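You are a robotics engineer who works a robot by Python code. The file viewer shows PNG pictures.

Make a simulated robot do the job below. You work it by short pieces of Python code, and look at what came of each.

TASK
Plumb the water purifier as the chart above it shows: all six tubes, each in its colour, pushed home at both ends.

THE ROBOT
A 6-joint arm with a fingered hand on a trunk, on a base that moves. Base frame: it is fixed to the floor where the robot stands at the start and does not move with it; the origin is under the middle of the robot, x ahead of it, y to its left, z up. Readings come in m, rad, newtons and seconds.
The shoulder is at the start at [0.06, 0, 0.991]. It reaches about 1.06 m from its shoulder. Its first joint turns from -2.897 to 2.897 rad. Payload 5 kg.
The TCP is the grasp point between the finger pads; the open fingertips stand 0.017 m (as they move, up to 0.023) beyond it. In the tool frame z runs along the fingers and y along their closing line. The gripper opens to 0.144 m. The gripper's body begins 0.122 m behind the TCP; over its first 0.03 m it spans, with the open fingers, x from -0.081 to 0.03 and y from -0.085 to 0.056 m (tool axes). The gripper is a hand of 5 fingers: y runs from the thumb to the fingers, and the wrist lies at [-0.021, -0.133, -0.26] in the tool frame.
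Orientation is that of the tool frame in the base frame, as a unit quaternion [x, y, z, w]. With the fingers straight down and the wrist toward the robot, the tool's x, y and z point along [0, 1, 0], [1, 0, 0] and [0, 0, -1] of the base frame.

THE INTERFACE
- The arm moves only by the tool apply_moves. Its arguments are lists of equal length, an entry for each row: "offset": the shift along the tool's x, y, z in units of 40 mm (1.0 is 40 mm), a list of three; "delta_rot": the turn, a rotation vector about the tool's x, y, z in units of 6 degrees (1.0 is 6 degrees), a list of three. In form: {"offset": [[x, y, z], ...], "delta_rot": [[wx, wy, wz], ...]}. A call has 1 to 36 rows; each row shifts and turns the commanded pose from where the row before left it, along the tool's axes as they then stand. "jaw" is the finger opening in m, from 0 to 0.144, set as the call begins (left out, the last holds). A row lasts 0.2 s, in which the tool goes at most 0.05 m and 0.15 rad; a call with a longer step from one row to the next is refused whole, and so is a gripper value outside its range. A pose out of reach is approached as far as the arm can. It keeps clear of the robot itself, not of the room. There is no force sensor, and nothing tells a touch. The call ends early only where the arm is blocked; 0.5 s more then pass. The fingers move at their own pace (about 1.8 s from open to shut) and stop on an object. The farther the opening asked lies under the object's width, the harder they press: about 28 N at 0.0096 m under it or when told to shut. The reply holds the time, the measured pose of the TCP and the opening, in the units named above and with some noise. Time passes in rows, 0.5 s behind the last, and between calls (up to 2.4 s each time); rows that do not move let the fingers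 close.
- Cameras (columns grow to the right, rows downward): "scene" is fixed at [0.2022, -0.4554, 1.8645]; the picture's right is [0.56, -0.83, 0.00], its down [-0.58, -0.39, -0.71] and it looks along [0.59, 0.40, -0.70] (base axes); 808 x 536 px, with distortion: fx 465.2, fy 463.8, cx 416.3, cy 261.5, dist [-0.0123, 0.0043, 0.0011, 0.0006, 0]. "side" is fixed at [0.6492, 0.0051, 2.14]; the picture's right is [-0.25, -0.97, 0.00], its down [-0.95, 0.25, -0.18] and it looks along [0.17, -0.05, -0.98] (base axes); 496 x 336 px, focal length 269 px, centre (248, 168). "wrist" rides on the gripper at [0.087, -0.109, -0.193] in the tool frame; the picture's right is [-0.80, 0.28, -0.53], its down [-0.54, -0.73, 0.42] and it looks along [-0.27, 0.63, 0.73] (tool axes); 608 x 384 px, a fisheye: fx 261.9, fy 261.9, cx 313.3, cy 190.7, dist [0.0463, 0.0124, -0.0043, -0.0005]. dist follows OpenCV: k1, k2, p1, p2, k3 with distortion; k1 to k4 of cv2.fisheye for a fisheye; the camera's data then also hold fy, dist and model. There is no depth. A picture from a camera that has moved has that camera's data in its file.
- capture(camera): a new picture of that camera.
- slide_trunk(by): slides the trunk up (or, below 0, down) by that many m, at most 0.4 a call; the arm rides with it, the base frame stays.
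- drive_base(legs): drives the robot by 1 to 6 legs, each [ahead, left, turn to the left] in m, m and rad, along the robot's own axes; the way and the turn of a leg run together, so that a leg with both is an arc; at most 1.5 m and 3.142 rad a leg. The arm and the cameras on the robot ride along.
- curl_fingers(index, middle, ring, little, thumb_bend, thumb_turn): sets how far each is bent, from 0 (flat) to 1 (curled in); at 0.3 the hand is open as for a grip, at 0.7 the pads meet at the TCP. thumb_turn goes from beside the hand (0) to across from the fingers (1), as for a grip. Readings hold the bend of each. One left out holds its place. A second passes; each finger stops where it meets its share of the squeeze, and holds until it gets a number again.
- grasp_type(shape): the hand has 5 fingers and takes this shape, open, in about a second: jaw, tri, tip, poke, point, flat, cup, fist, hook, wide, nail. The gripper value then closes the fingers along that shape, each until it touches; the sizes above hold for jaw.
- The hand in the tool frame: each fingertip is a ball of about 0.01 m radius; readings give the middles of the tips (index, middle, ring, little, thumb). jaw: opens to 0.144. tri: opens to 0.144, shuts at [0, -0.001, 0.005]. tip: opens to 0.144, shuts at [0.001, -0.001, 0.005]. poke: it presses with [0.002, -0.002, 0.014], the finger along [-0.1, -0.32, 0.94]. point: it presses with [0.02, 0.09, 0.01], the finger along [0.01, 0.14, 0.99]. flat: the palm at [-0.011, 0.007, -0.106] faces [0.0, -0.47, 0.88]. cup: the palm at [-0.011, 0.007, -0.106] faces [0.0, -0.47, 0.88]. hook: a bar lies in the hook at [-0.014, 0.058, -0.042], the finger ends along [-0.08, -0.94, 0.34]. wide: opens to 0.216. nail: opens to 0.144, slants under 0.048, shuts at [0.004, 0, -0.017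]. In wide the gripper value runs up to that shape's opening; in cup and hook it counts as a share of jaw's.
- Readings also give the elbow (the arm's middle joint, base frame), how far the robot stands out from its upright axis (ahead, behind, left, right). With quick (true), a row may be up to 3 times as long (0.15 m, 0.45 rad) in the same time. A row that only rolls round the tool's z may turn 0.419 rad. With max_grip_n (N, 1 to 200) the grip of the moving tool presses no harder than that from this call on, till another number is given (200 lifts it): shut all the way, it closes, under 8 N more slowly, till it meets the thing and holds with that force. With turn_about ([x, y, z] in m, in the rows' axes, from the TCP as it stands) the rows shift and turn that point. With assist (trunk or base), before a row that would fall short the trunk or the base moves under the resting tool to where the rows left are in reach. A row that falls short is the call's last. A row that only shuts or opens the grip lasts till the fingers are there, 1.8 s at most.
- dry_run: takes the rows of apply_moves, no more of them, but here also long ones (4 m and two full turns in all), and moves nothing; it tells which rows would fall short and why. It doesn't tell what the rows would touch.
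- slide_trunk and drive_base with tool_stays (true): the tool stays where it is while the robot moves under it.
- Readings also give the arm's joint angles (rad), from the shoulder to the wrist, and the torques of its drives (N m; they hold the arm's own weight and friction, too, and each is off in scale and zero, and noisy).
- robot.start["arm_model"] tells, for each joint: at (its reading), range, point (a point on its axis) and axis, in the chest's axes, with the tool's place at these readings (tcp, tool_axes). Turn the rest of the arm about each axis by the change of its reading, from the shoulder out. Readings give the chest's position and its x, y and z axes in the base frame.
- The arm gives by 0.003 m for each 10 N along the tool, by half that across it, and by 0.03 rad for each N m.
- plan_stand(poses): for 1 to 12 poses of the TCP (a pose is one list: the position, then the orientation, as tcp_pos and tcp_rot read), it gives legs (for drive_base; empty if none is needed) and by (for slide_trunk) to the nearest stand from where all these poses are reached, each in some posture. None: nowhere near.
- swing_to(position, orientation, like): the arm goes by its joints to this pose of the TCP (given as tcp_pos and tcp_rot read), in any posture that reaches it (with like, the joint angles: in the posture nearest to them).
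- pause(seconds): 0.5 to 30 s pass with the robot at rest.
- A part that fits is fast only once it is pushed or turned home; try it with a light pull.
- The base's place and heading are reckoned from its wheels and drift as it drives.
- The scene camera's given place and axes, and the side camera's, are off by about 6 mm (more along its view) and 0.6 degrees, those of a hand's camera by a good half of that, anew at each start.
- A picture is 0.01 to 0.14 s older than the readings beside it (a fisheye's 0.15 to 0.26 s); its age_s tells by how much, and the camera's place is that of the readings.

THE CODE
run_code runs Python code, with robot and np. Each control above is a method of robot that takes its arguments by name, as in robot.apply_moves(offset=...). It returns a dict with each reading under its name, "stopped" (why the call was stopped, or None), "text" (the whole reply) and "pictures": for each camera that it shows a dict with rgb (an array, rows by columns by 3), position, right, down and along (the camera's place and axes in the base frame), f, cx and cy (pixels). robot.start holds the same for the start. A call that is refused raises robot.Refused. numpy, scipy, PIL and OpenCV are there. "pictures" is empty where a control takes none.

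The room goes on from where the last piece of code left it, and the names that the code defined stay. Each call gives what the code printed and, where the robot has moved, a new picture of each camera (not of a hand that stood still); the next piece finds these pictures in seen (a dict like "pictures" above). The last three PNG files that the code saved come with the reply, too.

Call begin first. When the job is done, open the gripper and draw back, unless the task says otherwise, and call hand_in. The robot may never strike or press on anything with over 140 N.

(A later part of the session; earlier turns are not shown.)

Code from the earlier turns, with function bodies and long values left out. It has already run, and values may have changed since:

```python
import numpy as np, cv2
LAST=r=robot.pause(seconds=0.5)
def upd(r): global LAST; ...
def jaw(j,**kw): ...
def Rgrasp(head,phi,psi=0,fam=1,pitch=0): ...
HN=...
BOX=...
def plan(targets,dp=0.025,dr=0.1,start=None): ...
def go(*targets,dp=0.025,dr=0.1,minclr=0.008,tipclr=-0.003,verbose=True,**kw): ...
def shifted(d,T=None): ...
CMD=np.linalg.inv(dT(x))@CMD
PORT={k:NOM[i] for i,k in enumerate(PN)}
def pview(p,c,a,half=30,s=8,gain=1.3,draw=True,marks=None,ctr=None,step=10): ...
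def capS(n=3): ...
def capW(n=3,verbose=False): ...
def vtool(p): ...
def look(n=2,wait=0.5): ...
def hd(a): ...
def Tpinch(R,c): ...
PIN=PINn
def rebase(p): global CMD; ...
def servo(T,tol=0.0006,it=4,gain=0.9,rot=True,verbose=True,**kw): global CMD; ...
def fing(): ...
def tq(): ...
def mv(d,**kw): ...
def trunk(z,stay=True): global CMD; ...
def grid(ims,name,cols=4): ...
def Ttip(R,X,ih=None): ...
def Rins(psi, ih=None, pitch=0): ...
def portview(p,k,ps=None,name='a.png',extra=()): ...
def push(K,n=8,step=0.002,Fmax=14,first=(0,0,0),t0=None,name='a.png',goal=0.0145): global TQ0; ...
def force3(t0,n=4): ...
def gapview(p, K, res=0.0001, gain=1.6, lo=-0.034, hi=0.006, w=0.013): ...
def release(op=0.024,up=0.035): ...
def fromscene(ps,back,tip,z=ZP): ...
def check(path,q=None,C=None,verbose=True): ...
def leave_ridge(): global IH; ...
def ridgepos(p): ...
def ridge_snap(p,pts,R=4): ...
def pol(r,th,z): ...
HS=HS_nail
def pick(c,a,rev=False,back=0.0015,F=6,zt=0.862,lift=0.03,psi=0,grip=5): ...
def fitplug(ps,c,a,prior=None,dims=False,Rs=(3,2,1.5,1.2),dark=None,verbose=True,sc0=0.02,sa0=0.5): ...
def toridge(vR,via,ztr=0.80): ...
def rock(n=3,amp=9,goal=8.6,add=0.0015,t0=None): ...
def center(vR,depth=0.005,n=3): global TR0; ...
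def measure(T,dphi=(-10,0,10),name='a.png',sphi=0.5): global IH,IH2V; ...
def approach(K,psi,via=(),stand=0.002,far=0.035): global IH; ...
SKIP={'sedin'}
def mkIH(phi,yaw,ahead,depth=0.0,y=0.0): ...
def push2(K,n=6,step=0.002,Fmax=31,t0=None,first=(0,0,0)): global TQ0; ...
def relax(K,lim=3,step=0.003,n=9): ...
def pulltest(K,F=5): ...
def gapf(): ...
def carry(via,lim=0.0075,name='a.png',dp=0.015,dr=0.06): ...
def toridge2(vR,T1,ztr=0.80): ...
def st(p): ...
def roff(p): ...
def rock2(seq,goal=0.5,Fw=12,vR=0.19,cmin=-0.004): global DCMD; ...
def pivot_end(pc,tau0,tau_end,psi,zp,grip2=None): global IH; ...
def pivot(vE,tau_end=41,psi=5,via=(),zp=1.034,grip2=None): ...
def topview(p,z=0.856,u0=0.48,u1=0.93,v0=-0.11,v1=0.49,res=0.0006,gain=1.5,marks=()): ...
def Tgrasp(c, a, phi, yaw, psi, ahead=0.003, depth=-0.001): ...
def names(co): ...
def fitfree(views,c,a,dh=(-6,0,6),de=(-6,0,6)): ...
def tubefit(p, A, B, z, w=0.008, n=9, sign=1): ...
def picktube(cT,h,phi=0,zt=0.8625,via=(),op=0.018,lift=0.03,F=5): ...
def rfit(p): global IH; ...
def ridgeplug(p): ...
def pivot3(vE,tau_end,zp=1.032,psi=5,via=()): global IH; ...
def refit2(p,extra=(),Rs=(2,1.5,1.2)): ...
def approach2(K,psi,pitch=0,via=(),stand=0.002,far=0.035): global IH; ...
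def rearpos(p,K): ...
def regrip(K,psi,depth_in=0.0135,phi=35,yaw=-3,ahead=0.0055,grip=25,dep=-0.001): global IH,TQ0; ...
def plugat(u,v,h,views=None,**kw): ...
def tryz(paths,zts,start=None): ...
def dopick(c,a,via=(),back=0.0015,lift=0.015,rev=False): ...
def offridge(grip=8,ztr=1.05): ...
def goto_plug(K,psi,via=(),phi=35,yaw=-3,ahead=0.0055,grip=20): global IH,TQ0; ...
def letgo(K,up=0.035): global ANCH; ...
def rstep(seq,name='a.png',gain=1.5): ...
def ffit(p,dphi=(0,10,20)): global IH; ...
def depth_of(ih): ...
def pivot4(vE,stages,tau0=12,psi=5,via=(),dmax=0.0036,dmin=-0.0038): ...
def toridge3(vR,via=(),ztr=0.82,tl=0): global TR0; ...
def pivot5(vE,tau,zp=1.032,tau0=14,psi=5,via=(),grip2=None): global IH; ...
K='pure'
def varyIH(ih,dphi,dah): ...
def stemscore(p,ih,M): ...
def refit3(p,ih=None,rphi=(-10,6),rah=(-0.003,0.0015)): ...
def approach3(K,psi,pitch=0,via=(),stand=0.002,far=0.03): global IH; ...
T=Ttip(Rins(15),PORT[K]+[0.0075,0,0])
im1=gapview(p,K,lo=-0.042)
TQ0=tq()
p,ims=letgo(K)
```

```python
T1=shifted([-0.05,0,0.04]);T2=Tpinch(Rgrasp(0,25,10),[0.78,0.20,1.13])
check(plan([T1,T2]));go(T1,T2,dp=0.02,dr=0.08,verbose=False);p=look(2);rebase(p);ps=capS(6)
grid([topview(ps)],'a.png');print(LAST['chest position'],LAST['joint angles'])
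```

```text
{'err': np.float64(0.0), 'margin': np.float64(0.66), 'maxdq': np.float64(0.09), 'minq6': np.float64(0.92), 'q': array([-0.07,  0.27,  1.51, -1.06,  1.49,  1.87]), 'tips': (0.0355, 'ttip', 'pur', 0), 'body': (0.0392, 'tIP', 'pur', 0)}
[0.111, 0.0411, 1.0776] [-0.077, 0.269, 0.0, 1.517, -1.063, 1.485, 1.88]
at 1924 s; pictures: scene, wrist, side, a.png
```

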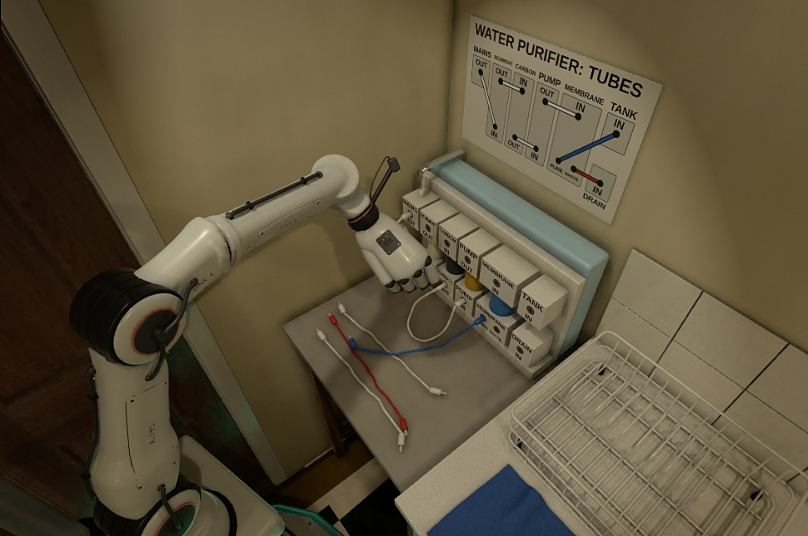

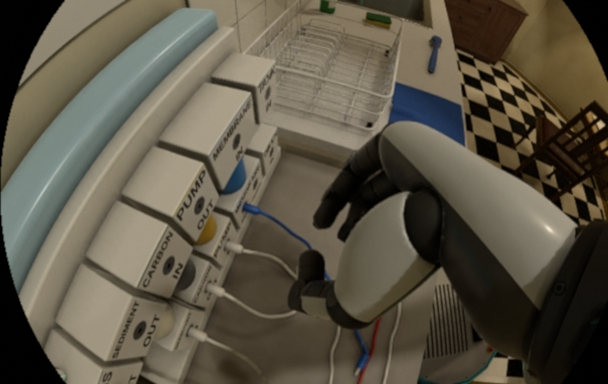

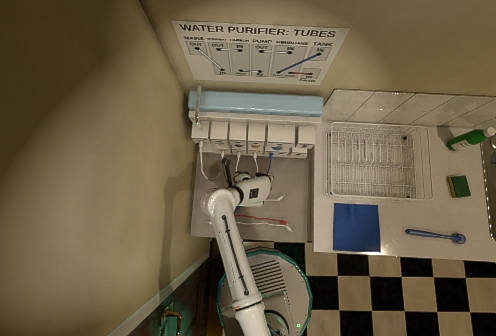

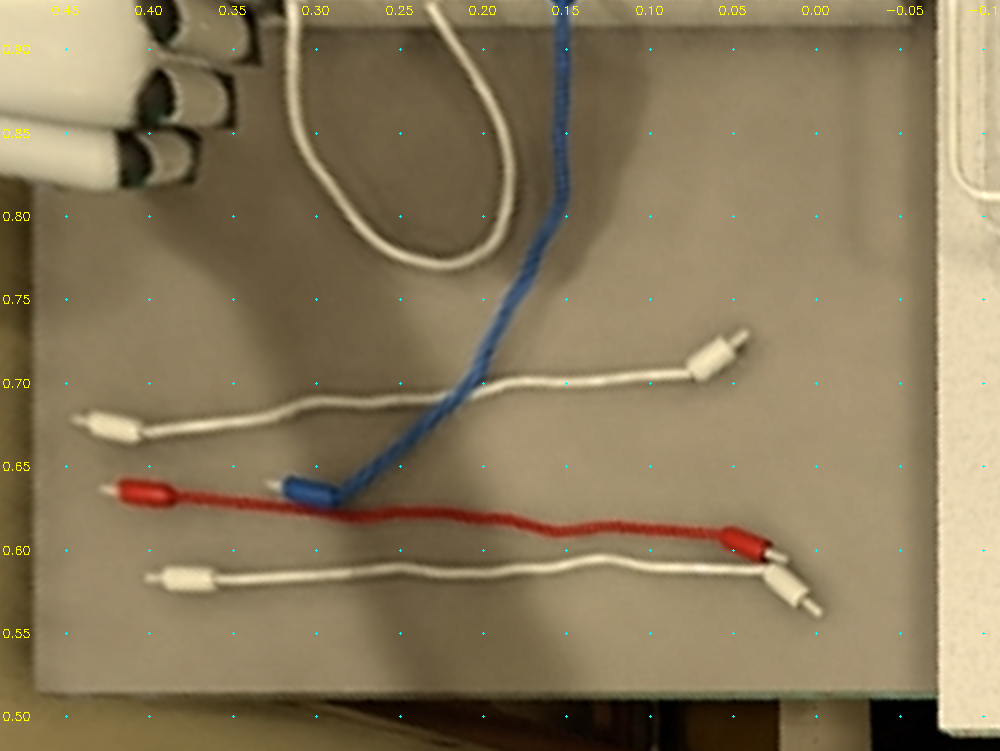

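```python
print(LAST['fingertips'],LAST['opening']);print(BOX)
for g in [(0.635,0.40,87),(0.603,0.04,-115),(0.635,0.303,77),(0.715,0.063,-45)]: c,a=plugat(*g)
grid([topview(ps,u0=0.54,u1=0.76,v0=-0.06,v1=0.2,res=0.0003),topview(ps,u0=0.54,u1=0.76,v0=0.2,v1=0.46,res=0.0003)],'a.png')
```

```text
[[0.0036, 0.0217, -0.0152], [-0.0119, -0.0048, -0.0674], [-0.0345, -0.0095, -0.0782], [-0.0518, -0.0125, -0.0882], [0.003, -0.0236, -0.018]] 0.0246
{'wallL': ([-1, 0.484, 0], [2, 1, 3]), 'wallB': ([1.11, -2, 0], [2, 1, 3]), 'table': ([0.52, -0.08, 0], [1.2, 0.5, 0.8503]), 'pur': ([0.916, -0.06, 0], [1.2, 0.462, 1.1135]), 'purB': ([0.995, -0.07, 0], [1.2, 0.47, 1.19]), 'pipe': ([0.95, 0.4, 0], [1.2, 0.43, 1.21]), 'counter': ([0.49, -2, 0], [1.2, -0.09, 0.925]), 'rack': ([0.66, -0.6, 0], [1.2, -0.125, 1.05])}
fit c [633.4 400.1 857.8] head 84.4 elev -0.0 score 49.4
fit c [603.4  42.5 857.8] head -111.8 elev 0.0 score 45.1
fit c [633.8 301.4 857.8] head 78.2 elev -0.0 score 47.1
fit c [713.9  63.1 857.8] head -54.3 elev -0.0 score 53.2
at 1924 s; pictures: a.png
```

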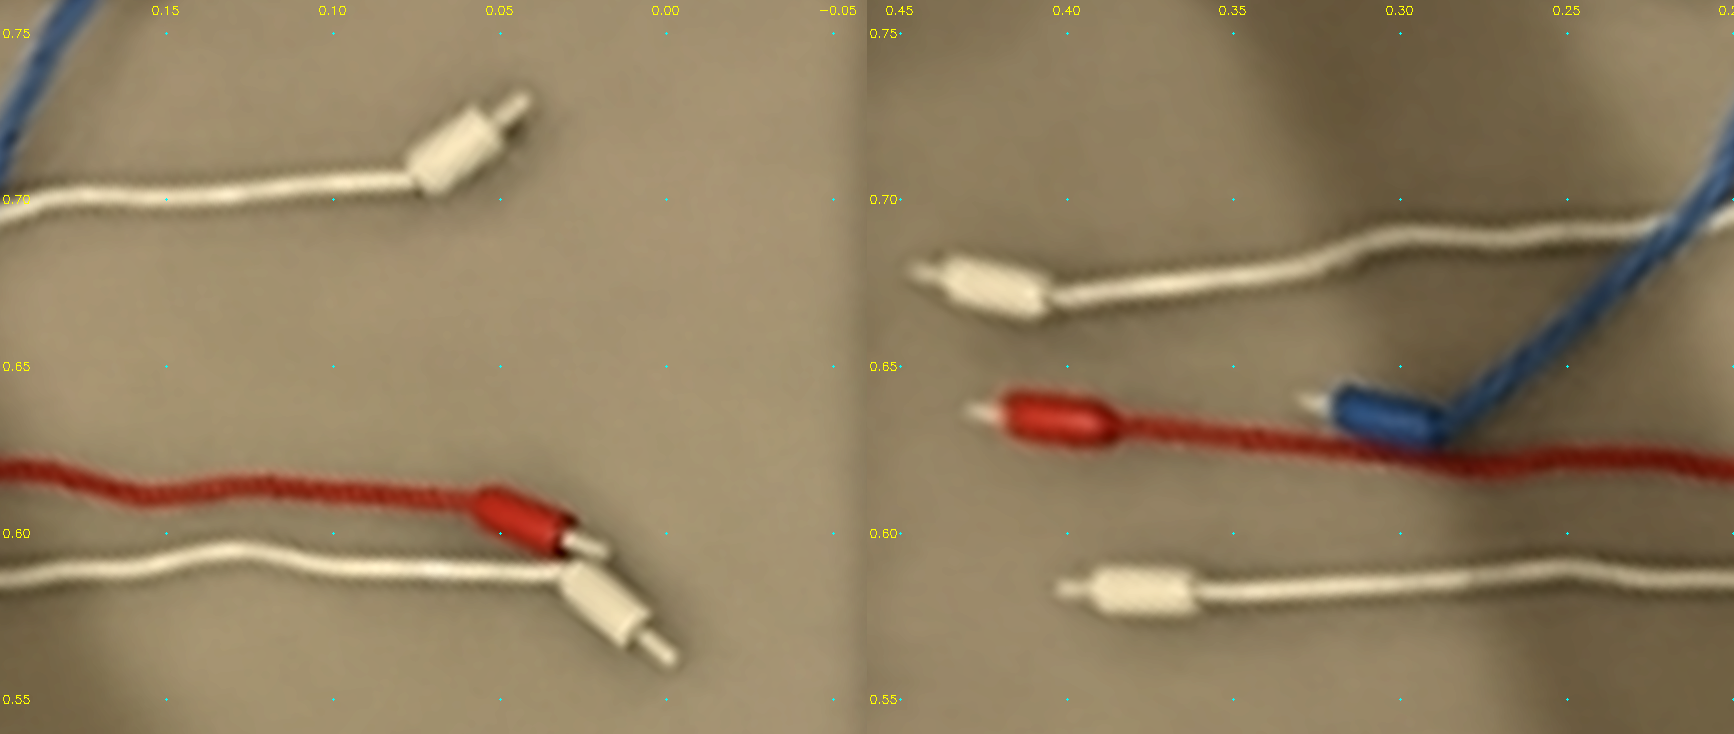

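```python
print(list(zip(HN,np.round(HS,3).tolist())))
pre=[Tpinch(Rgrasp(40,10,0),[0.70,0.28,1.05])]
for v,phi in [(0.40,0),(0.40,6),(0.40,10),(0.40,14),(0.365,0),(0.35,0)]:
    Tg=Tpinch(Rgrasp(84.4,phi),[0.633,v-0.0015,0.862]);print(v,phi);tryz(pre+[shifted([0,0,0.05],Tg),Tg],(1.0,1.1))
```

```text
[('itip', [0.004, 0.022, -0.016, 0.01]), ('ttip', [0.003, -0.022, -0.018, 0.01]), ('iDIP', [0.006, 0.044, -0.024, 0.01]), ('iPIP', [0.01, 0.066, -0.055, 0.011]), ('iMCP', [0.01, 0.04, -0.1, 0.015]), ('mPIP', [-0.016, 0.048, -0.044, 0.012]), ('rPIP', [-0.04, 0.038, -0.046, 0.013]), ('lPIP', [-0.063, 0.024, -0.064, 0.012]), ('ltip', [-0.052, -0.012, -0.092, 0.012]), ('tIP', [0.0, -0.053, -0.027, 0.012]), ('tMCP', [0.0, -0.062, -0.076, 0.016]), ('tbase', [0.005, -0.056, -0.115, 0.026]), ('palm', [-0.022, 0.005, -0.12, 0.05]), ('palm2', [-0.02, -0.05, -0.16, 0.055]), ('flange', [-0.021, -0.09, -0.21, 0.055]), ('wrist', [-0.021, -0.133, -0.26, 0.065]), ('cam', [0.09, -0.115, -0.2, 0.028])]
0.4 0
1.0 slide err 0.0000 {'err': 0.0, 'margin': 0.52, 'maxdq': 0.05, 'minq6': 0.68, 'q': array([-0.39,  0.22,  2.04, -1.07,  0.68,  1.32]), 'tips': (0.0017, 'itip', 'table', 31), 'body': (-0.0398, 'cam', 'wallL', 27)}
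1.1 slide err 0.0000 {'err': 0.0, 'margin': 0.48, 'maxdq': 0.06, 'minq6': 0.55, 'q': array([-0.39,  0.41,  2.08, -1.38,  0.55,  1.75]), 'tips': (0.0017, 'itip', 'table', 31), 'body': (-0.0398, 'cam', 'wallL', 27)}
0.4 6
1.0 slide err 0.0000 {'err': 0.0, 'margin': 0.46, 'maxdq': 0.06, 'minq6': 0.54, 'q': array([-0.35,  0.18,  2.1 , -1.05,  0.54,  1.41]), 'tips': (0.0018, 'itip', 'table', 30), 'body': (-0.0203, 'cam', 'wallL', 26)}
1.1 slide err 0.0000 {'err': 0.0, 'margin': 0.43, 'maxdq': 0.08, 'minq6': 0.42, 'q': array([-0.35,  0.38,  2.14, -1.52,  0.42,  1.99]), 'tips': (0.0018, 'itip', 'table', 30), 'body': (-0.0203, 'cam', 'wallL', 26)}
0.4 10
1.0 slide err 0.0000 {'err': 0.0, 'margin': 0.42, 'maxdq': 0.07, 'minq6': 0.44, 'q': array([-0.33,  0.16,  2.14, -1.04,  0.44,  1.48]), 'tips': (0.0018, 'itip', 'table', 30), 'body': (-0.0068, 'cam', 'wallL', 30)}
1.1 slide err 0.0000 {'err': 0.0, 'margin': 0.39, 'maxdq': 0.1, 'minq6': 0.35, 'q': array([-0.33,  0.37,  2.18, -1.69,  0.35,  2.21]), 'tips': (0.0018, 'itip', 'table', 30), 'body': (-0.0068, 'cam', 'wallL', 30)}
0.4 14
1.0 slide err 0.0000 {'err': 0.0, 'margin': 0.39, 'maxdq': 0.09, 'minq6': 0.34, 'q': array([-0.3 ,  0.15,  2.18, -1.06,  0.34,  1.57]), 'tips': (0.0018, 'itip', 'table', 30), 'body': (0.0069, 'cam', 'wallL', 30)}
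1.1 slide err 0.0000 {'err': 0.0, 'margin': 0.36, 'maxdq': 0.13, 'minq6': 0.28, 'q': array([-0.3 ,  0.36,  2.21, -1.95,  0.3 ,  2.51]), 'tips': (0.0018, 'itip', 'table', 30), 'body': (0.0069, 'cam', 'wallL', 30)}
0.365 0
1.0 slide err 0.0000 {'err': 0.0, 'margin': 0.45, 'maxdq': 0.05, 'minq6': 0.63, 'q': array([-0.33,  0.17,  2.11, -1.07,  0.63,  1.3 ]), 'tips': (0.0017, 'itip', 'table', 31), 'body': (-0.0048, 'cam', 'wallL', 27)}
1.1 slide err 0.0000 {'err': 0.0, 'margin': 0.41, 'maxdq': 0.07, 'minq6': 0.5, 'q': array([-0.33,  0.37,  2.15, -1.45,  0.5 ,  1.8 ]), 'tips': (0.0017, 'itip', 'table', 31), 'body': (-0.0048, 'cam', 'wallL', 27)}
0.35 0
1.0 slide err 0.0000 {'err': 0.0, 'margin': 0.43, 'maxdq': 0.05, 'minq6': 0.6, 'q': array([-0.3 ,  0.14,  2.14, -1.07,  0.6 ,  1.29]), 'tips': (0.0017, 'itip', 'table', 31), 'body': (0.0087, 'iDIP', 'table', 31)}
1.1 slide err 0.0000 {'err': 0.0, 'margin': 0.38, 'maxdq': 0.07, 'minq6': 0.48, 'q': array([-0.3 ,  0.35,  2.18, -1.48,  0.48,  1.82]), 'tips': (0.0017, 'itip', 'table', 31), 'body': (0.0087, 'iDIP', 'table', 31)}
at 1924 s; pictures: none, as the robot has not moved
```

```python
m,e=tubefit(ps,[0.631,0.375],[0.627,0.335],0.8533,w=0.007,sign=-1);print(m,hd(e))
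cT=m+e*((0.347-m[1])/e[1]);print(cT)
trunk(1.0)
pre=[Tpinch(Rgrasp(45,10,0),[0.68,0.27,1.06]),Tpinch(Rgrasp(88,0,0),[0.63,0.33,0.96])]
go(*pre,Tpinch(Rgrasp(88,0,0),[cT[0],cT[1],0.905]),dp=0.02,dr=0.08,verbose=False,jaw=0.016,max_grip_n=10);p=look(3);rebase(p);print(p['nports'])
m2,e2=tubefit(p,[0.631,0.375],[0.627,0.340],0.8533,w=0.007,sign=-1);print(m2,hd(e2),m2+e2*((0.347-m2[1])/e2[1]))
grid([topview(p,z=0.8533,u0=0.55,u1=0.72,v0=0.27,v1=0.45,res=0.0003,marks=[cT])],'a.png')
```

```text
[0.62986846 0.35491315 0.8533    ] -95.5448360996207
[0.62910026 0.347      0.8533    ]
trunk 1.004 [0.783 0.203 1.113] [-0.075, 0.264, 0.0, 1.344, -1.112, 1.674, 1.696]
4
[0.62906591 0.35749247 0.8533    ] -97.75006594201858 [0.62763793 0.347      0.8533    ]
at 1932 s; pictures: scene, wrist, side, a.png
```

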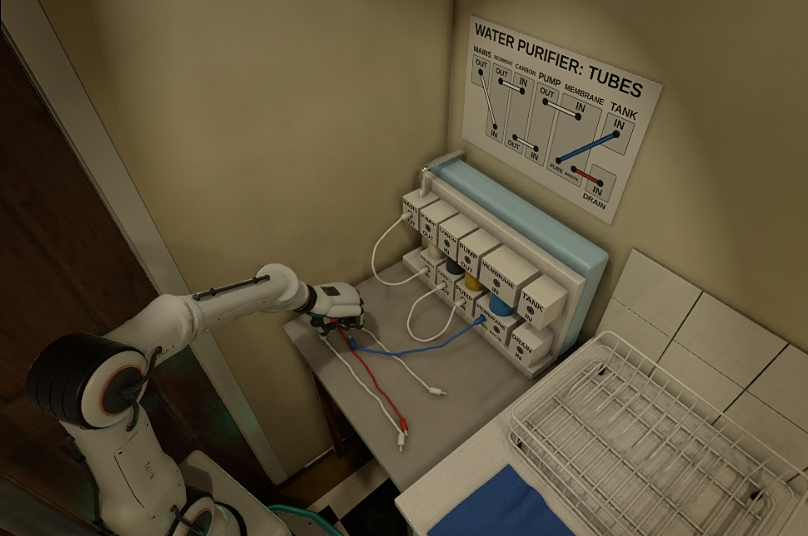

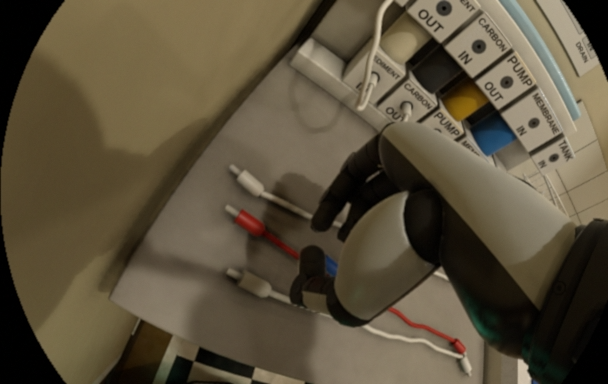

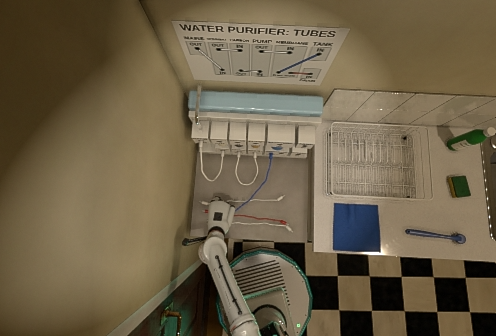

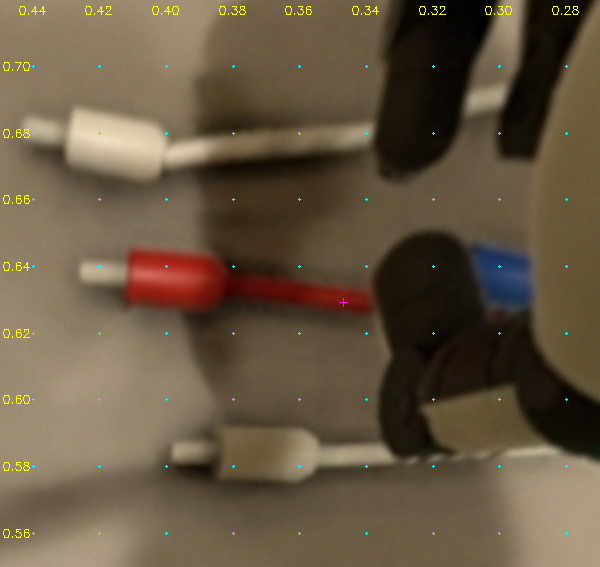

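```python
p=picktube(np.array([0.6298,0.346]),86,zt=0.862,op=0.016,lift=0.008)
```

```text
servo 2 left mm [ 0.2 -0.   0.5] deg [-0.13  0.18 -0.29] ports 4
down 4 F 7.5 seen [ 0.9  0.5 -0.2]
shut open 0.0000 idx [0.0043, 0.0088, -0.0155] th [0.0033, -0.0118, -0.0178] tq [-1.06, -17.44, -0.39, -10.5, -0.46, -0.48, -0.19]
held? open 0.0000 idx [0.0043, 0.0088, -0.0155] th [0.0036, -0.0114, -0.0163] tq [-0.27, -20.16, -0.7, -14.61, -1.03, -0.82, 0.17]
at 1947 s; pictures: scene, wrist, side, a.png
```

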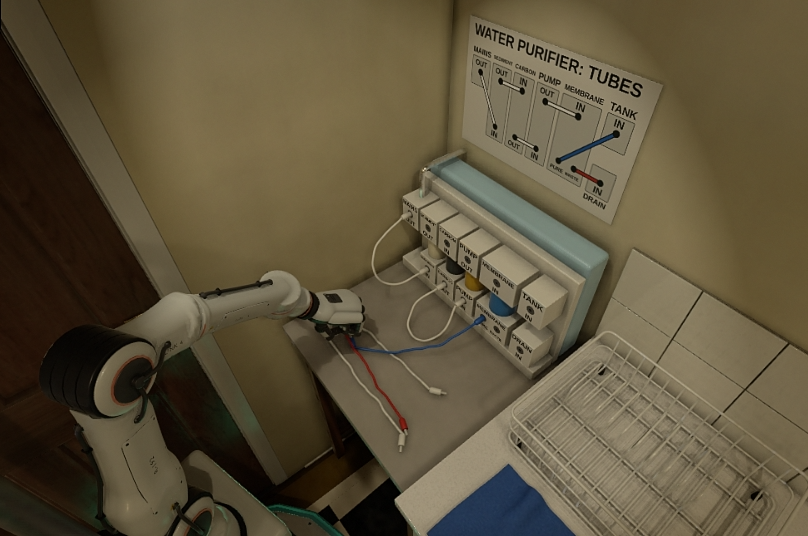

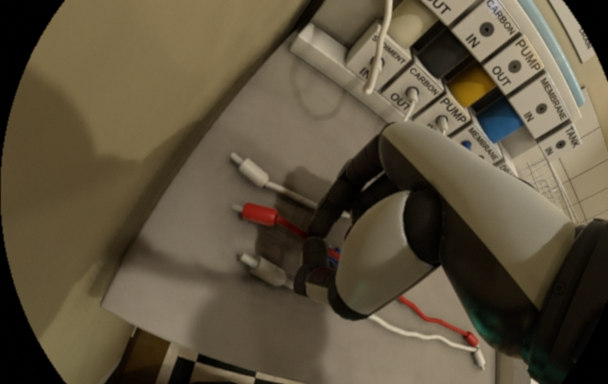

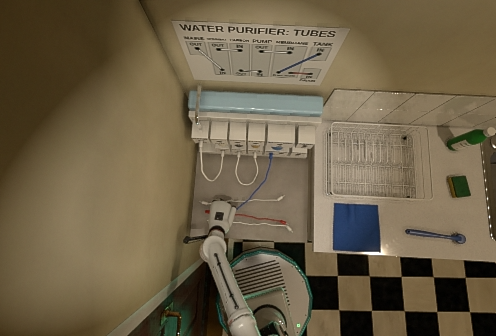

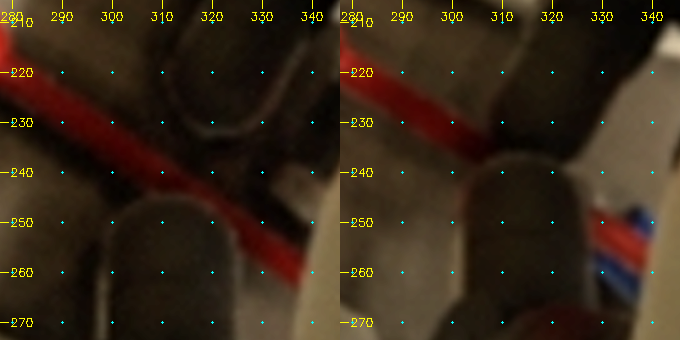

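```python
mv([-0.014,-0.02,0.002],dp=0.006);mv([-0.003,-0.034,0.0],dp=0.006);p=look(3);rebase(p);ps=capS(4);print((vtool(p)@np.r_[PIN,1])[:3])
grid([topview(p,z=0.8578,u0=0.55,u1=0.72,v0=0.25,v1=0.45,res=0.0003),topview(ps,u0=0.52,u1=0.76,v0=-0.08,v1=0.3,res=0.00045)],'a.png')
```

```text
[0.61439394 0.29114876 0.88154845]
at 1951 s; pictures: scene, wrist, side, a.png
```

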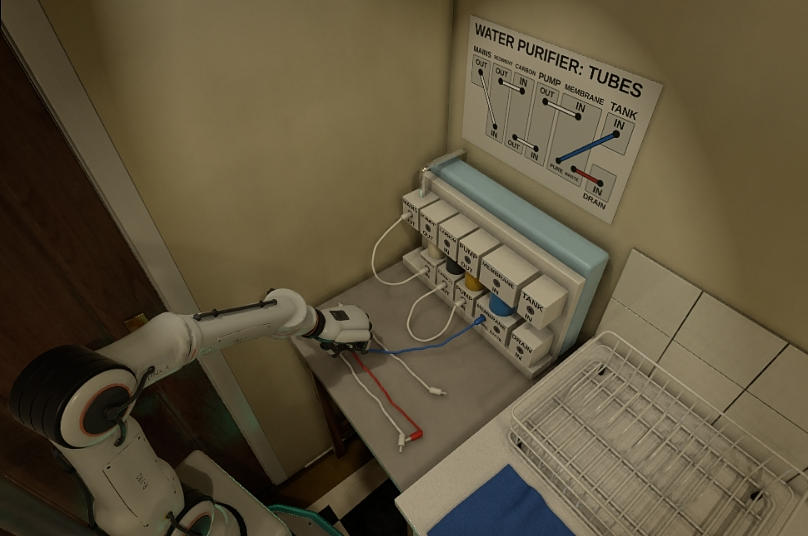

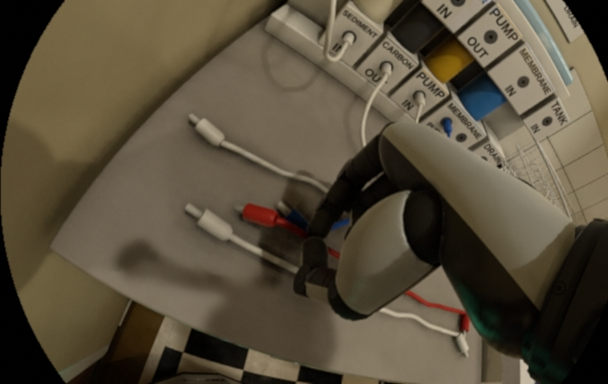

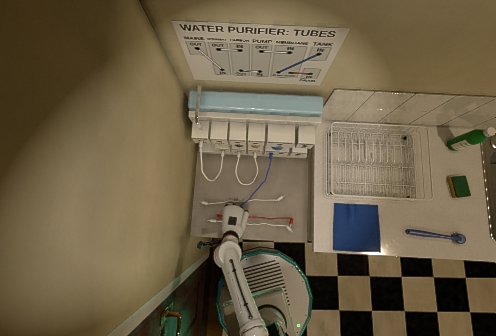

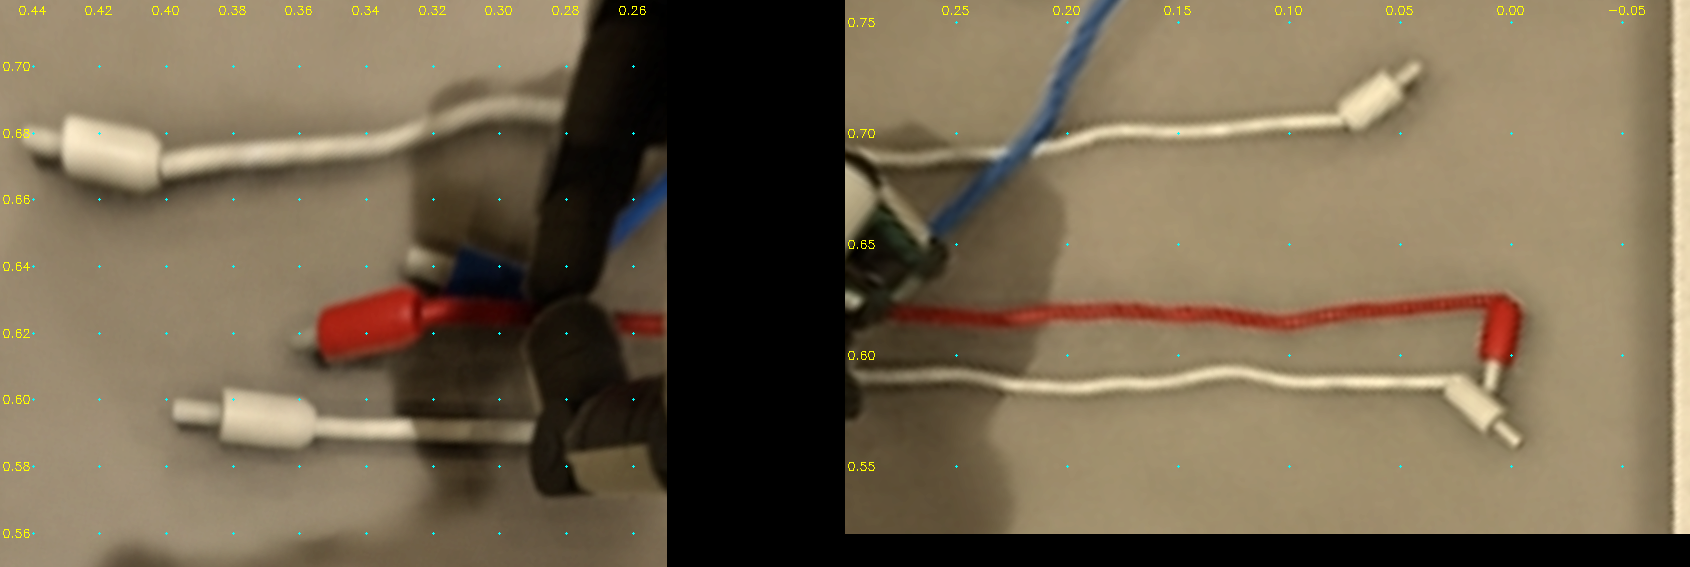

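```python
Rr=CMD[:3,:3].copy()
go(Tpinch(Rr,[0.616,0.296,0.905]),Tpinch(Rr,[0.633,0.334,0.905]),dp=0.008,verbose=False);p=look(2,1.0);rebase(p);im1=topview(p,z=0.8578,u0=0.55,u1=0.72,v0=0.25,v1=0.45,res=0.0003)
go(Tpinch(Rr,[0.632,0.331,0.893]),Tpinch(Rr,[0.628,0.315,0.884]),Tpinch(Rr,[0.623,0.299,0.879]),dp=0.004,verbose=False);p=look(3);rebase(p);print((vtool(p)@np.r_[PIN,1])[:3])
grid([im1,topview(p,z=0.8578,u0=0.55,u1=0.72,v0=0.25,v1=0.45,res=0.0003)],'a.png')
```

```text
[0.62015543 0.29911749 0.87992631]
at 1960 s; pictures: scene, wrist, side, a.png
```

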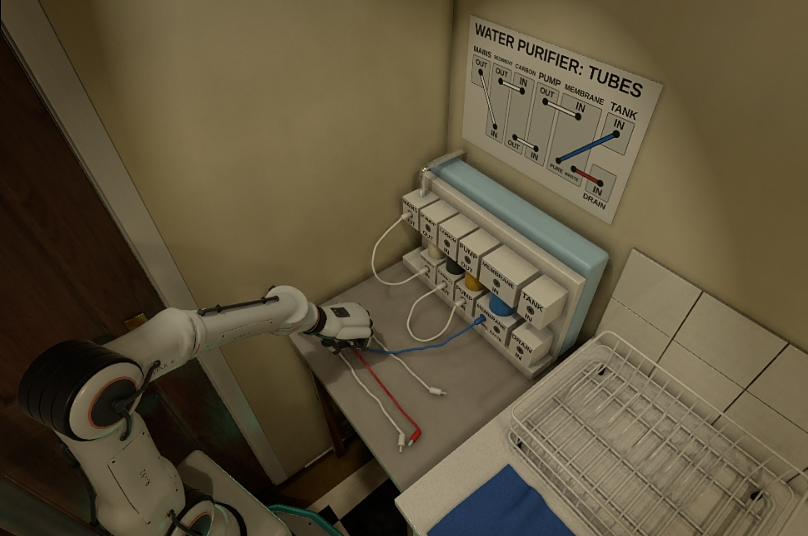

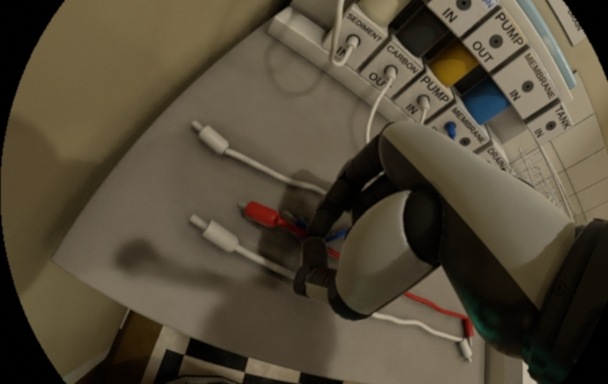

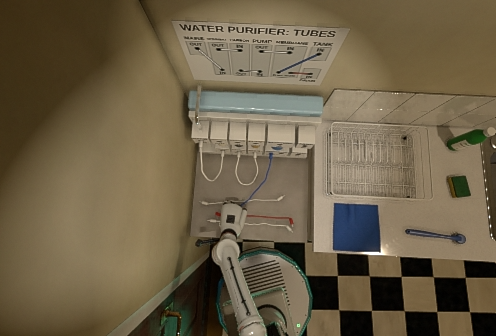

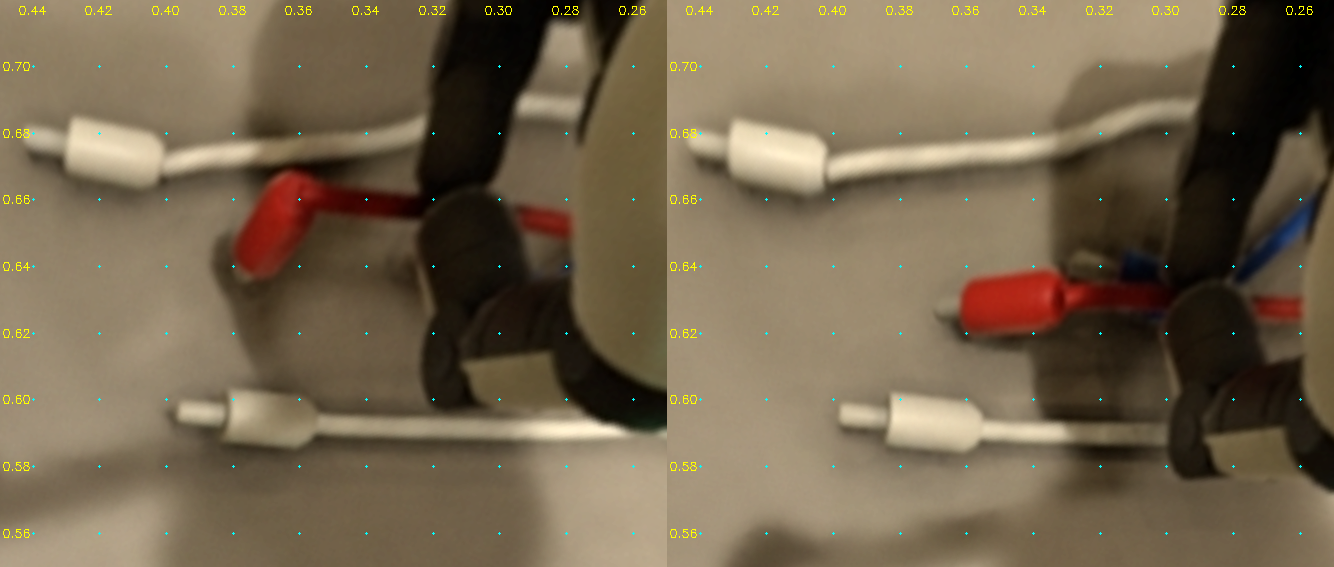

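```python
mv([0.002,-0.005,-0.002],dp=0.003);jaw(0.014,max_grip_n=10);upd(robot.pause(seconds=1.0));mv([0,0,0.012],dp=0.004);mv([0,0.03,0.03],dp=0.012,jaw=0.027)
p=look(3);rebase(p);c,a=plugat(0.626,0.345,85,views=[p])
grid([topview(p,z=0.8578,u0=0.55,u1=0.72,v0=0.25,v1=0.45,res=0.0003),pview(p,c,a,40,7,gain=1.6)],'a.png')
```

```text
fit c [622.8 346.4 857.8] head 64.1 elev 0.0 score 24.5
at 1966 s; pictures: scene, wrist, side, a.png
```

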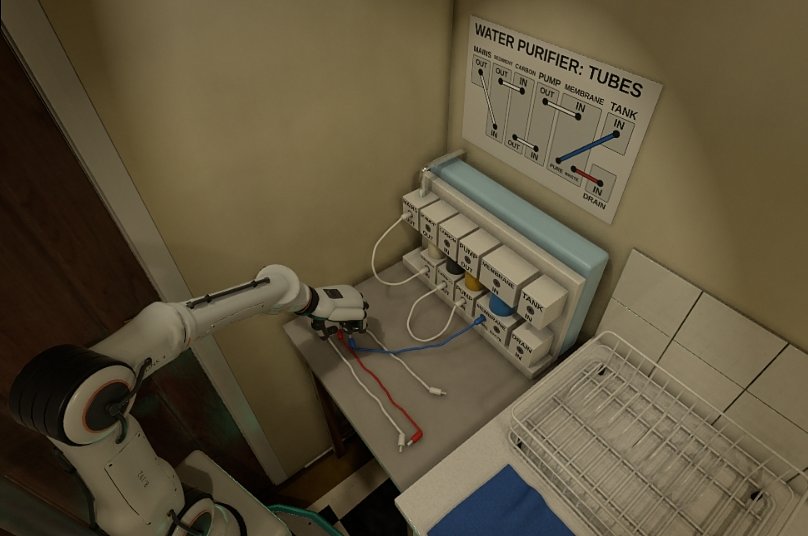

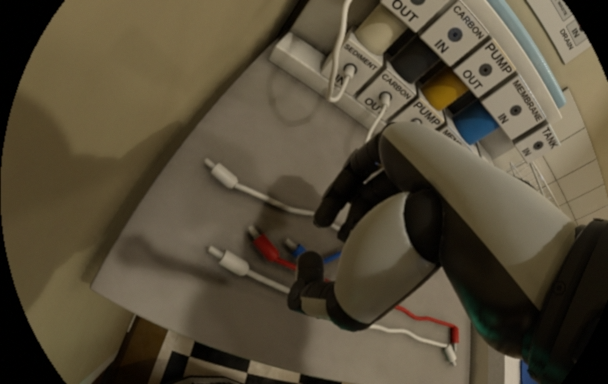

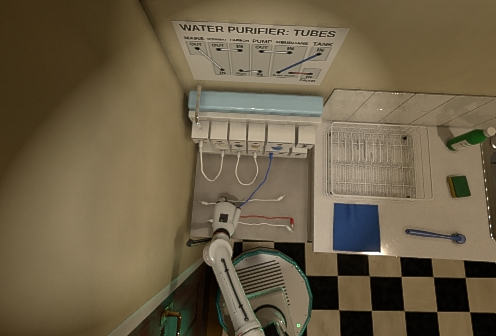

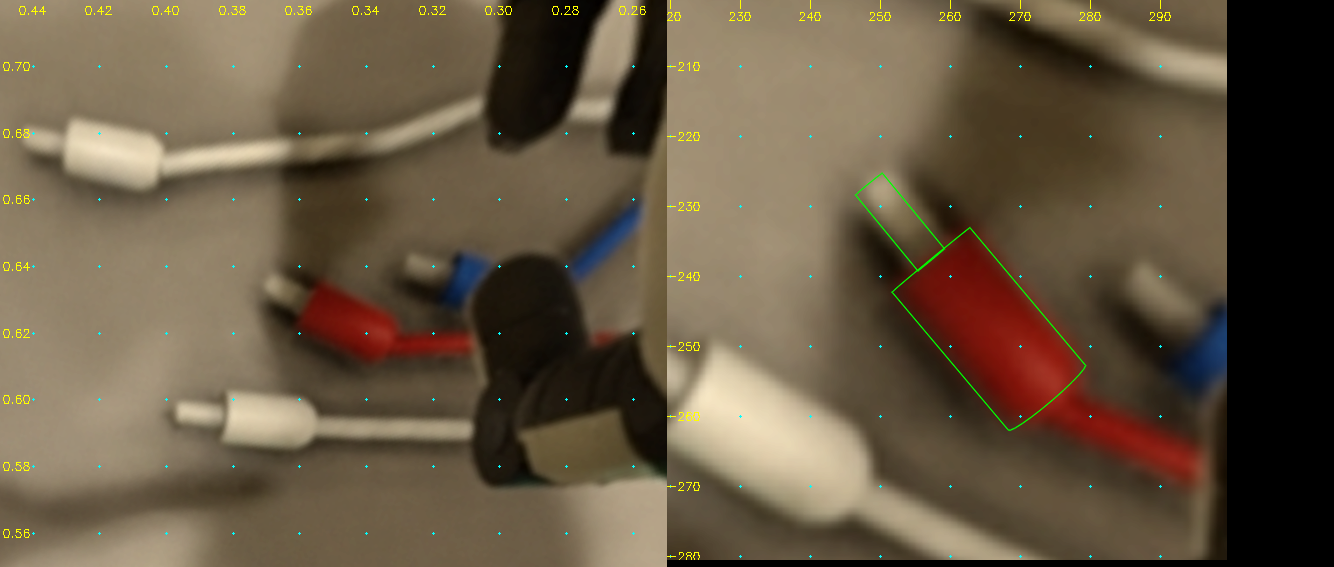

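```python
mv([0,-0.03,0.08],dp=0.02);ps=capS(6)
c,a=plugat(0.615,0.003,178)
grid([topview(ps,u0=0.52,u1=0.80,v0=-0.11,v1=0.2,res=0.0004)],'a.png')
h=hd(a)%360
pre=[Tpinch(Rgrasp(90,0,0),[0.63,0.15,1.0]),Tpinch(Rgrasp(135,0,0),[0.62,0.05,0.98])]
Tg=Tpinch(Rgrasp(h,0),[c[0],c[1],0.862]);tryz(pre+[shifted([0,0,0.05],Tg),Tg],(0.9,1.0,1.1))
```

```text
fit c [609.7   1.4 857.8] head -176.0 elev 0.0 score 52.4
0.9 slide err 0.0000 {'err': 0.0, 'margin': 0.22, 'maxdq': 0.13, 'minq6': 0.94, 'q': array([ 0.73,  0.32,  1.64, -0.03,  1.86, -2.77]), 'tips': (0.0017, 'itip', 'table', 42), 'body': (-0.0112, 'flange', 'rack', 42)}
1.0 slide err 0.0000 {'err': 0.0, 'margin': 0.22, 'maxdq': 0.17, 'minq6': 0.65, 'q': array([ 0.73,  0.43,  1.75,  0.09,  1.61, -2.78]), 'tips': (0.0017, 'itip', 'table', 42), 'body': (-0.0112, 'flange', 'rack', 42)}
1.1 slide err 0.0000 {'err': 0.0, 'margin': 0.18, 'maxdq': 0.28, 'minq6': 0.33, 'q': array([ 0.73,  0.59,  1.78,  0.21,  1.4 , -2.82]), 'tips': (0.0017, 'itip', 'table', 42), 'body': (-0.0112, 'flange', 'rack', 42)}
at 1967 s; pictures: scene, wrist, side, a.png
```

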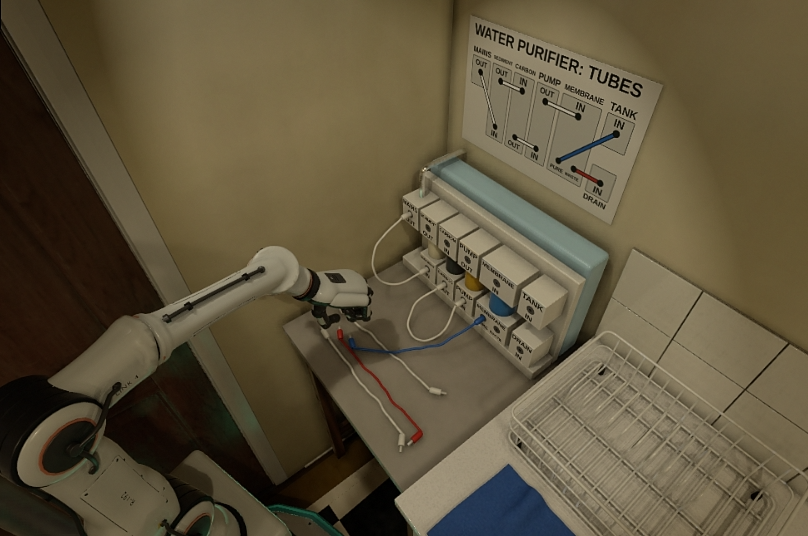

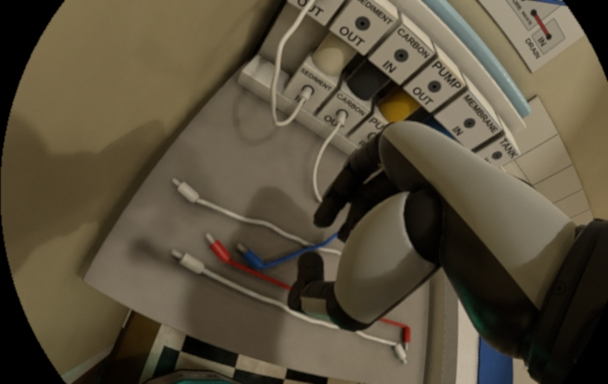

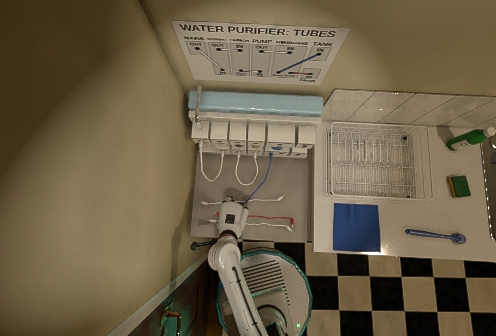

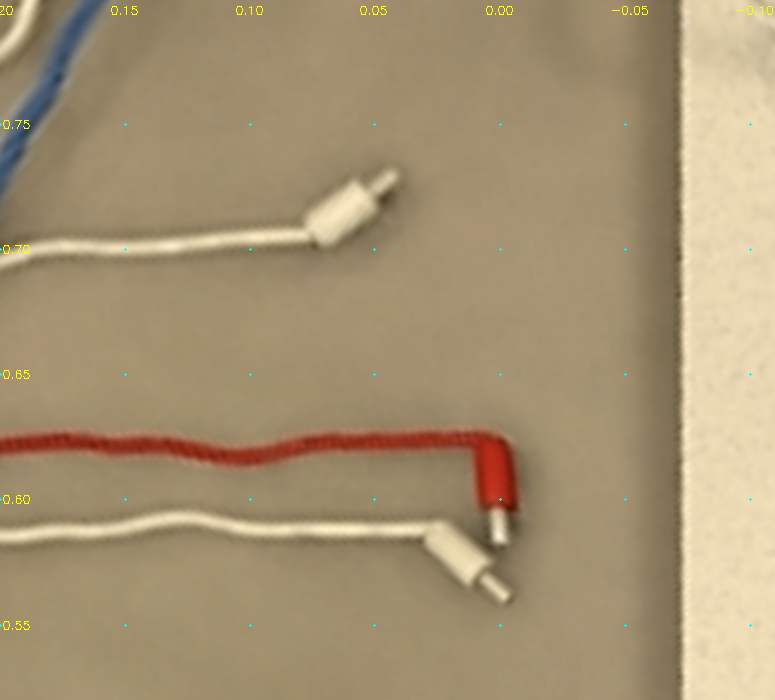

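```python
m,e=tubefit(ps,[0.6235,0.075],[0.624,0.025],0.8533,w=0.007,sign=-1);cT=m+e*((0.047-m[1])/e[1]);print(cT,hd(e))
Tg=Tpinch(Rgrasp(-70,0),[0.655,0.012,0.862]);tryz([Tpinch(Rgrasp(0,0),[0.66,0.1,1.0]),shifted([0,0,0.05],Tg),Tg],(1.0,1.1))
go(Tpinch(Rgrasp(90,0,0),[0.63,0.10,0.97]),Tpinch(Rgrasp(90,0,0),[cT[0],cT[1],0.905]),dp=0.025,dr=0.08,verbose=False,jaw=0.015,max_grip_n=10);p=look(3);rebase(p);print(p['nports'])
grid([topview(p,z=0.8533,u0=0.55,u1=0.72,v0=-0.03,v1=0.15,res=0.0003,marks=[cT])],'a.png')
```

```text
[0.62411225 0.047      0.8533    ] -89.19948128880998
1.0 slide err 0.0000 {'err': 0.0, 'margin': 0.49, 'maxdq': 0.06, 'minq6': 0.85, 'q': array([ 0.33,  0.64,  1.42, -0.94,  2.1 ,  2.1 ]), 'tips': (0.0017, 'itip', 'table', 50), 'body': (0.0087, 'iDIP', 'table', 50)}
1.1 slide err 0.0000 {'err': 0.0, 'margin': 0.35, 'maxdq': 0.05, 'minq6': 0.61, 'q': array([ 0.33,  0.77,  1.46, -0.8 ,  1.85,  2.27]), 'tips': (0.0017, 'itip', 'table', 50), 'body': (0.0087, 'iDIP', 'table', 50)}
3
at 1971 s; pictures: scene, wrist, side, a.png
```

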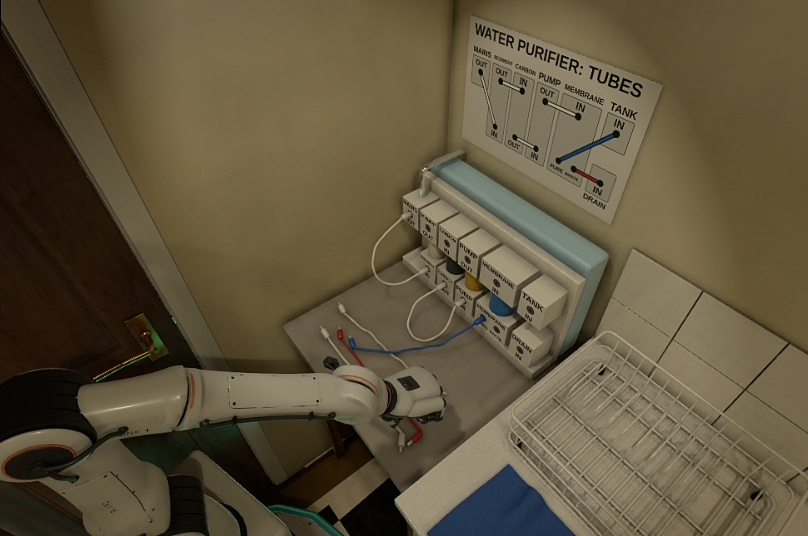

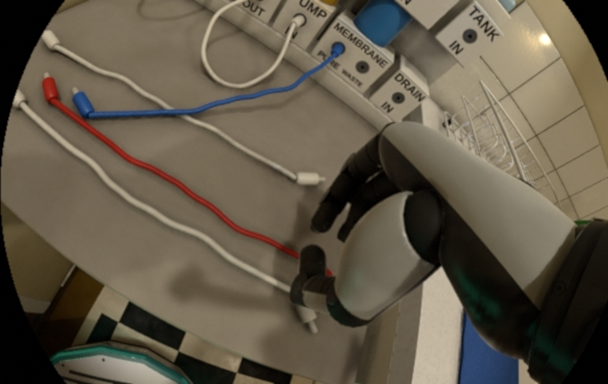

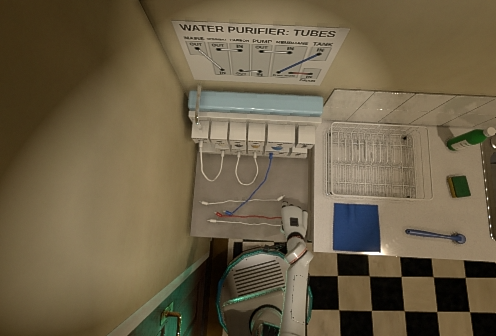

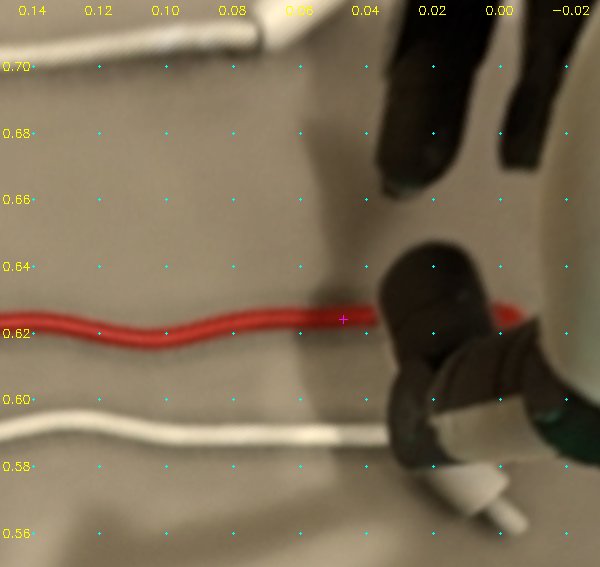

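```python
p=picktube(np.array([0.6248,0.049]),90,zt=0.862,op=0.015,lift=0.032)
Rr=CMD[:3,:3].copy()
go(Tpinch(Rr,[0.662,0.036,0.91]),dp=0.01,verbose=False);p=look(2,1.0);rebase(p);ps=capS(4)
grid([topview(ps,u0=0.52,u1=0.80,v0=-0.11,v1=0.2,res=0.0005)],'b.png')
```

```text
servo 2 left mm [ 0.1 -0.2 -0.4] deg [-0.16  0.28  0.23] ports 3
down 5 F 9.7 seen [0.6 0.  0. ]
shut open 0.0006 idx [0.0062, 0.0083, -0.0164] th [0.0039, -0.0119, -0.0174] tq [-0.61, -11.49, -1.25, -9.08, 0.09, -0.39, -0.01]
held? open 0.0001 idx [0.0062, 0.0083, -0.0164] th [0.0042, -0.0118, -0.0169] tq [-0.05, -14.38, -1.0, -14.66, 0.53, -1.73, -0.06]
at 1998 s; pictures: scene, wrist, side, a.png, b.png
```

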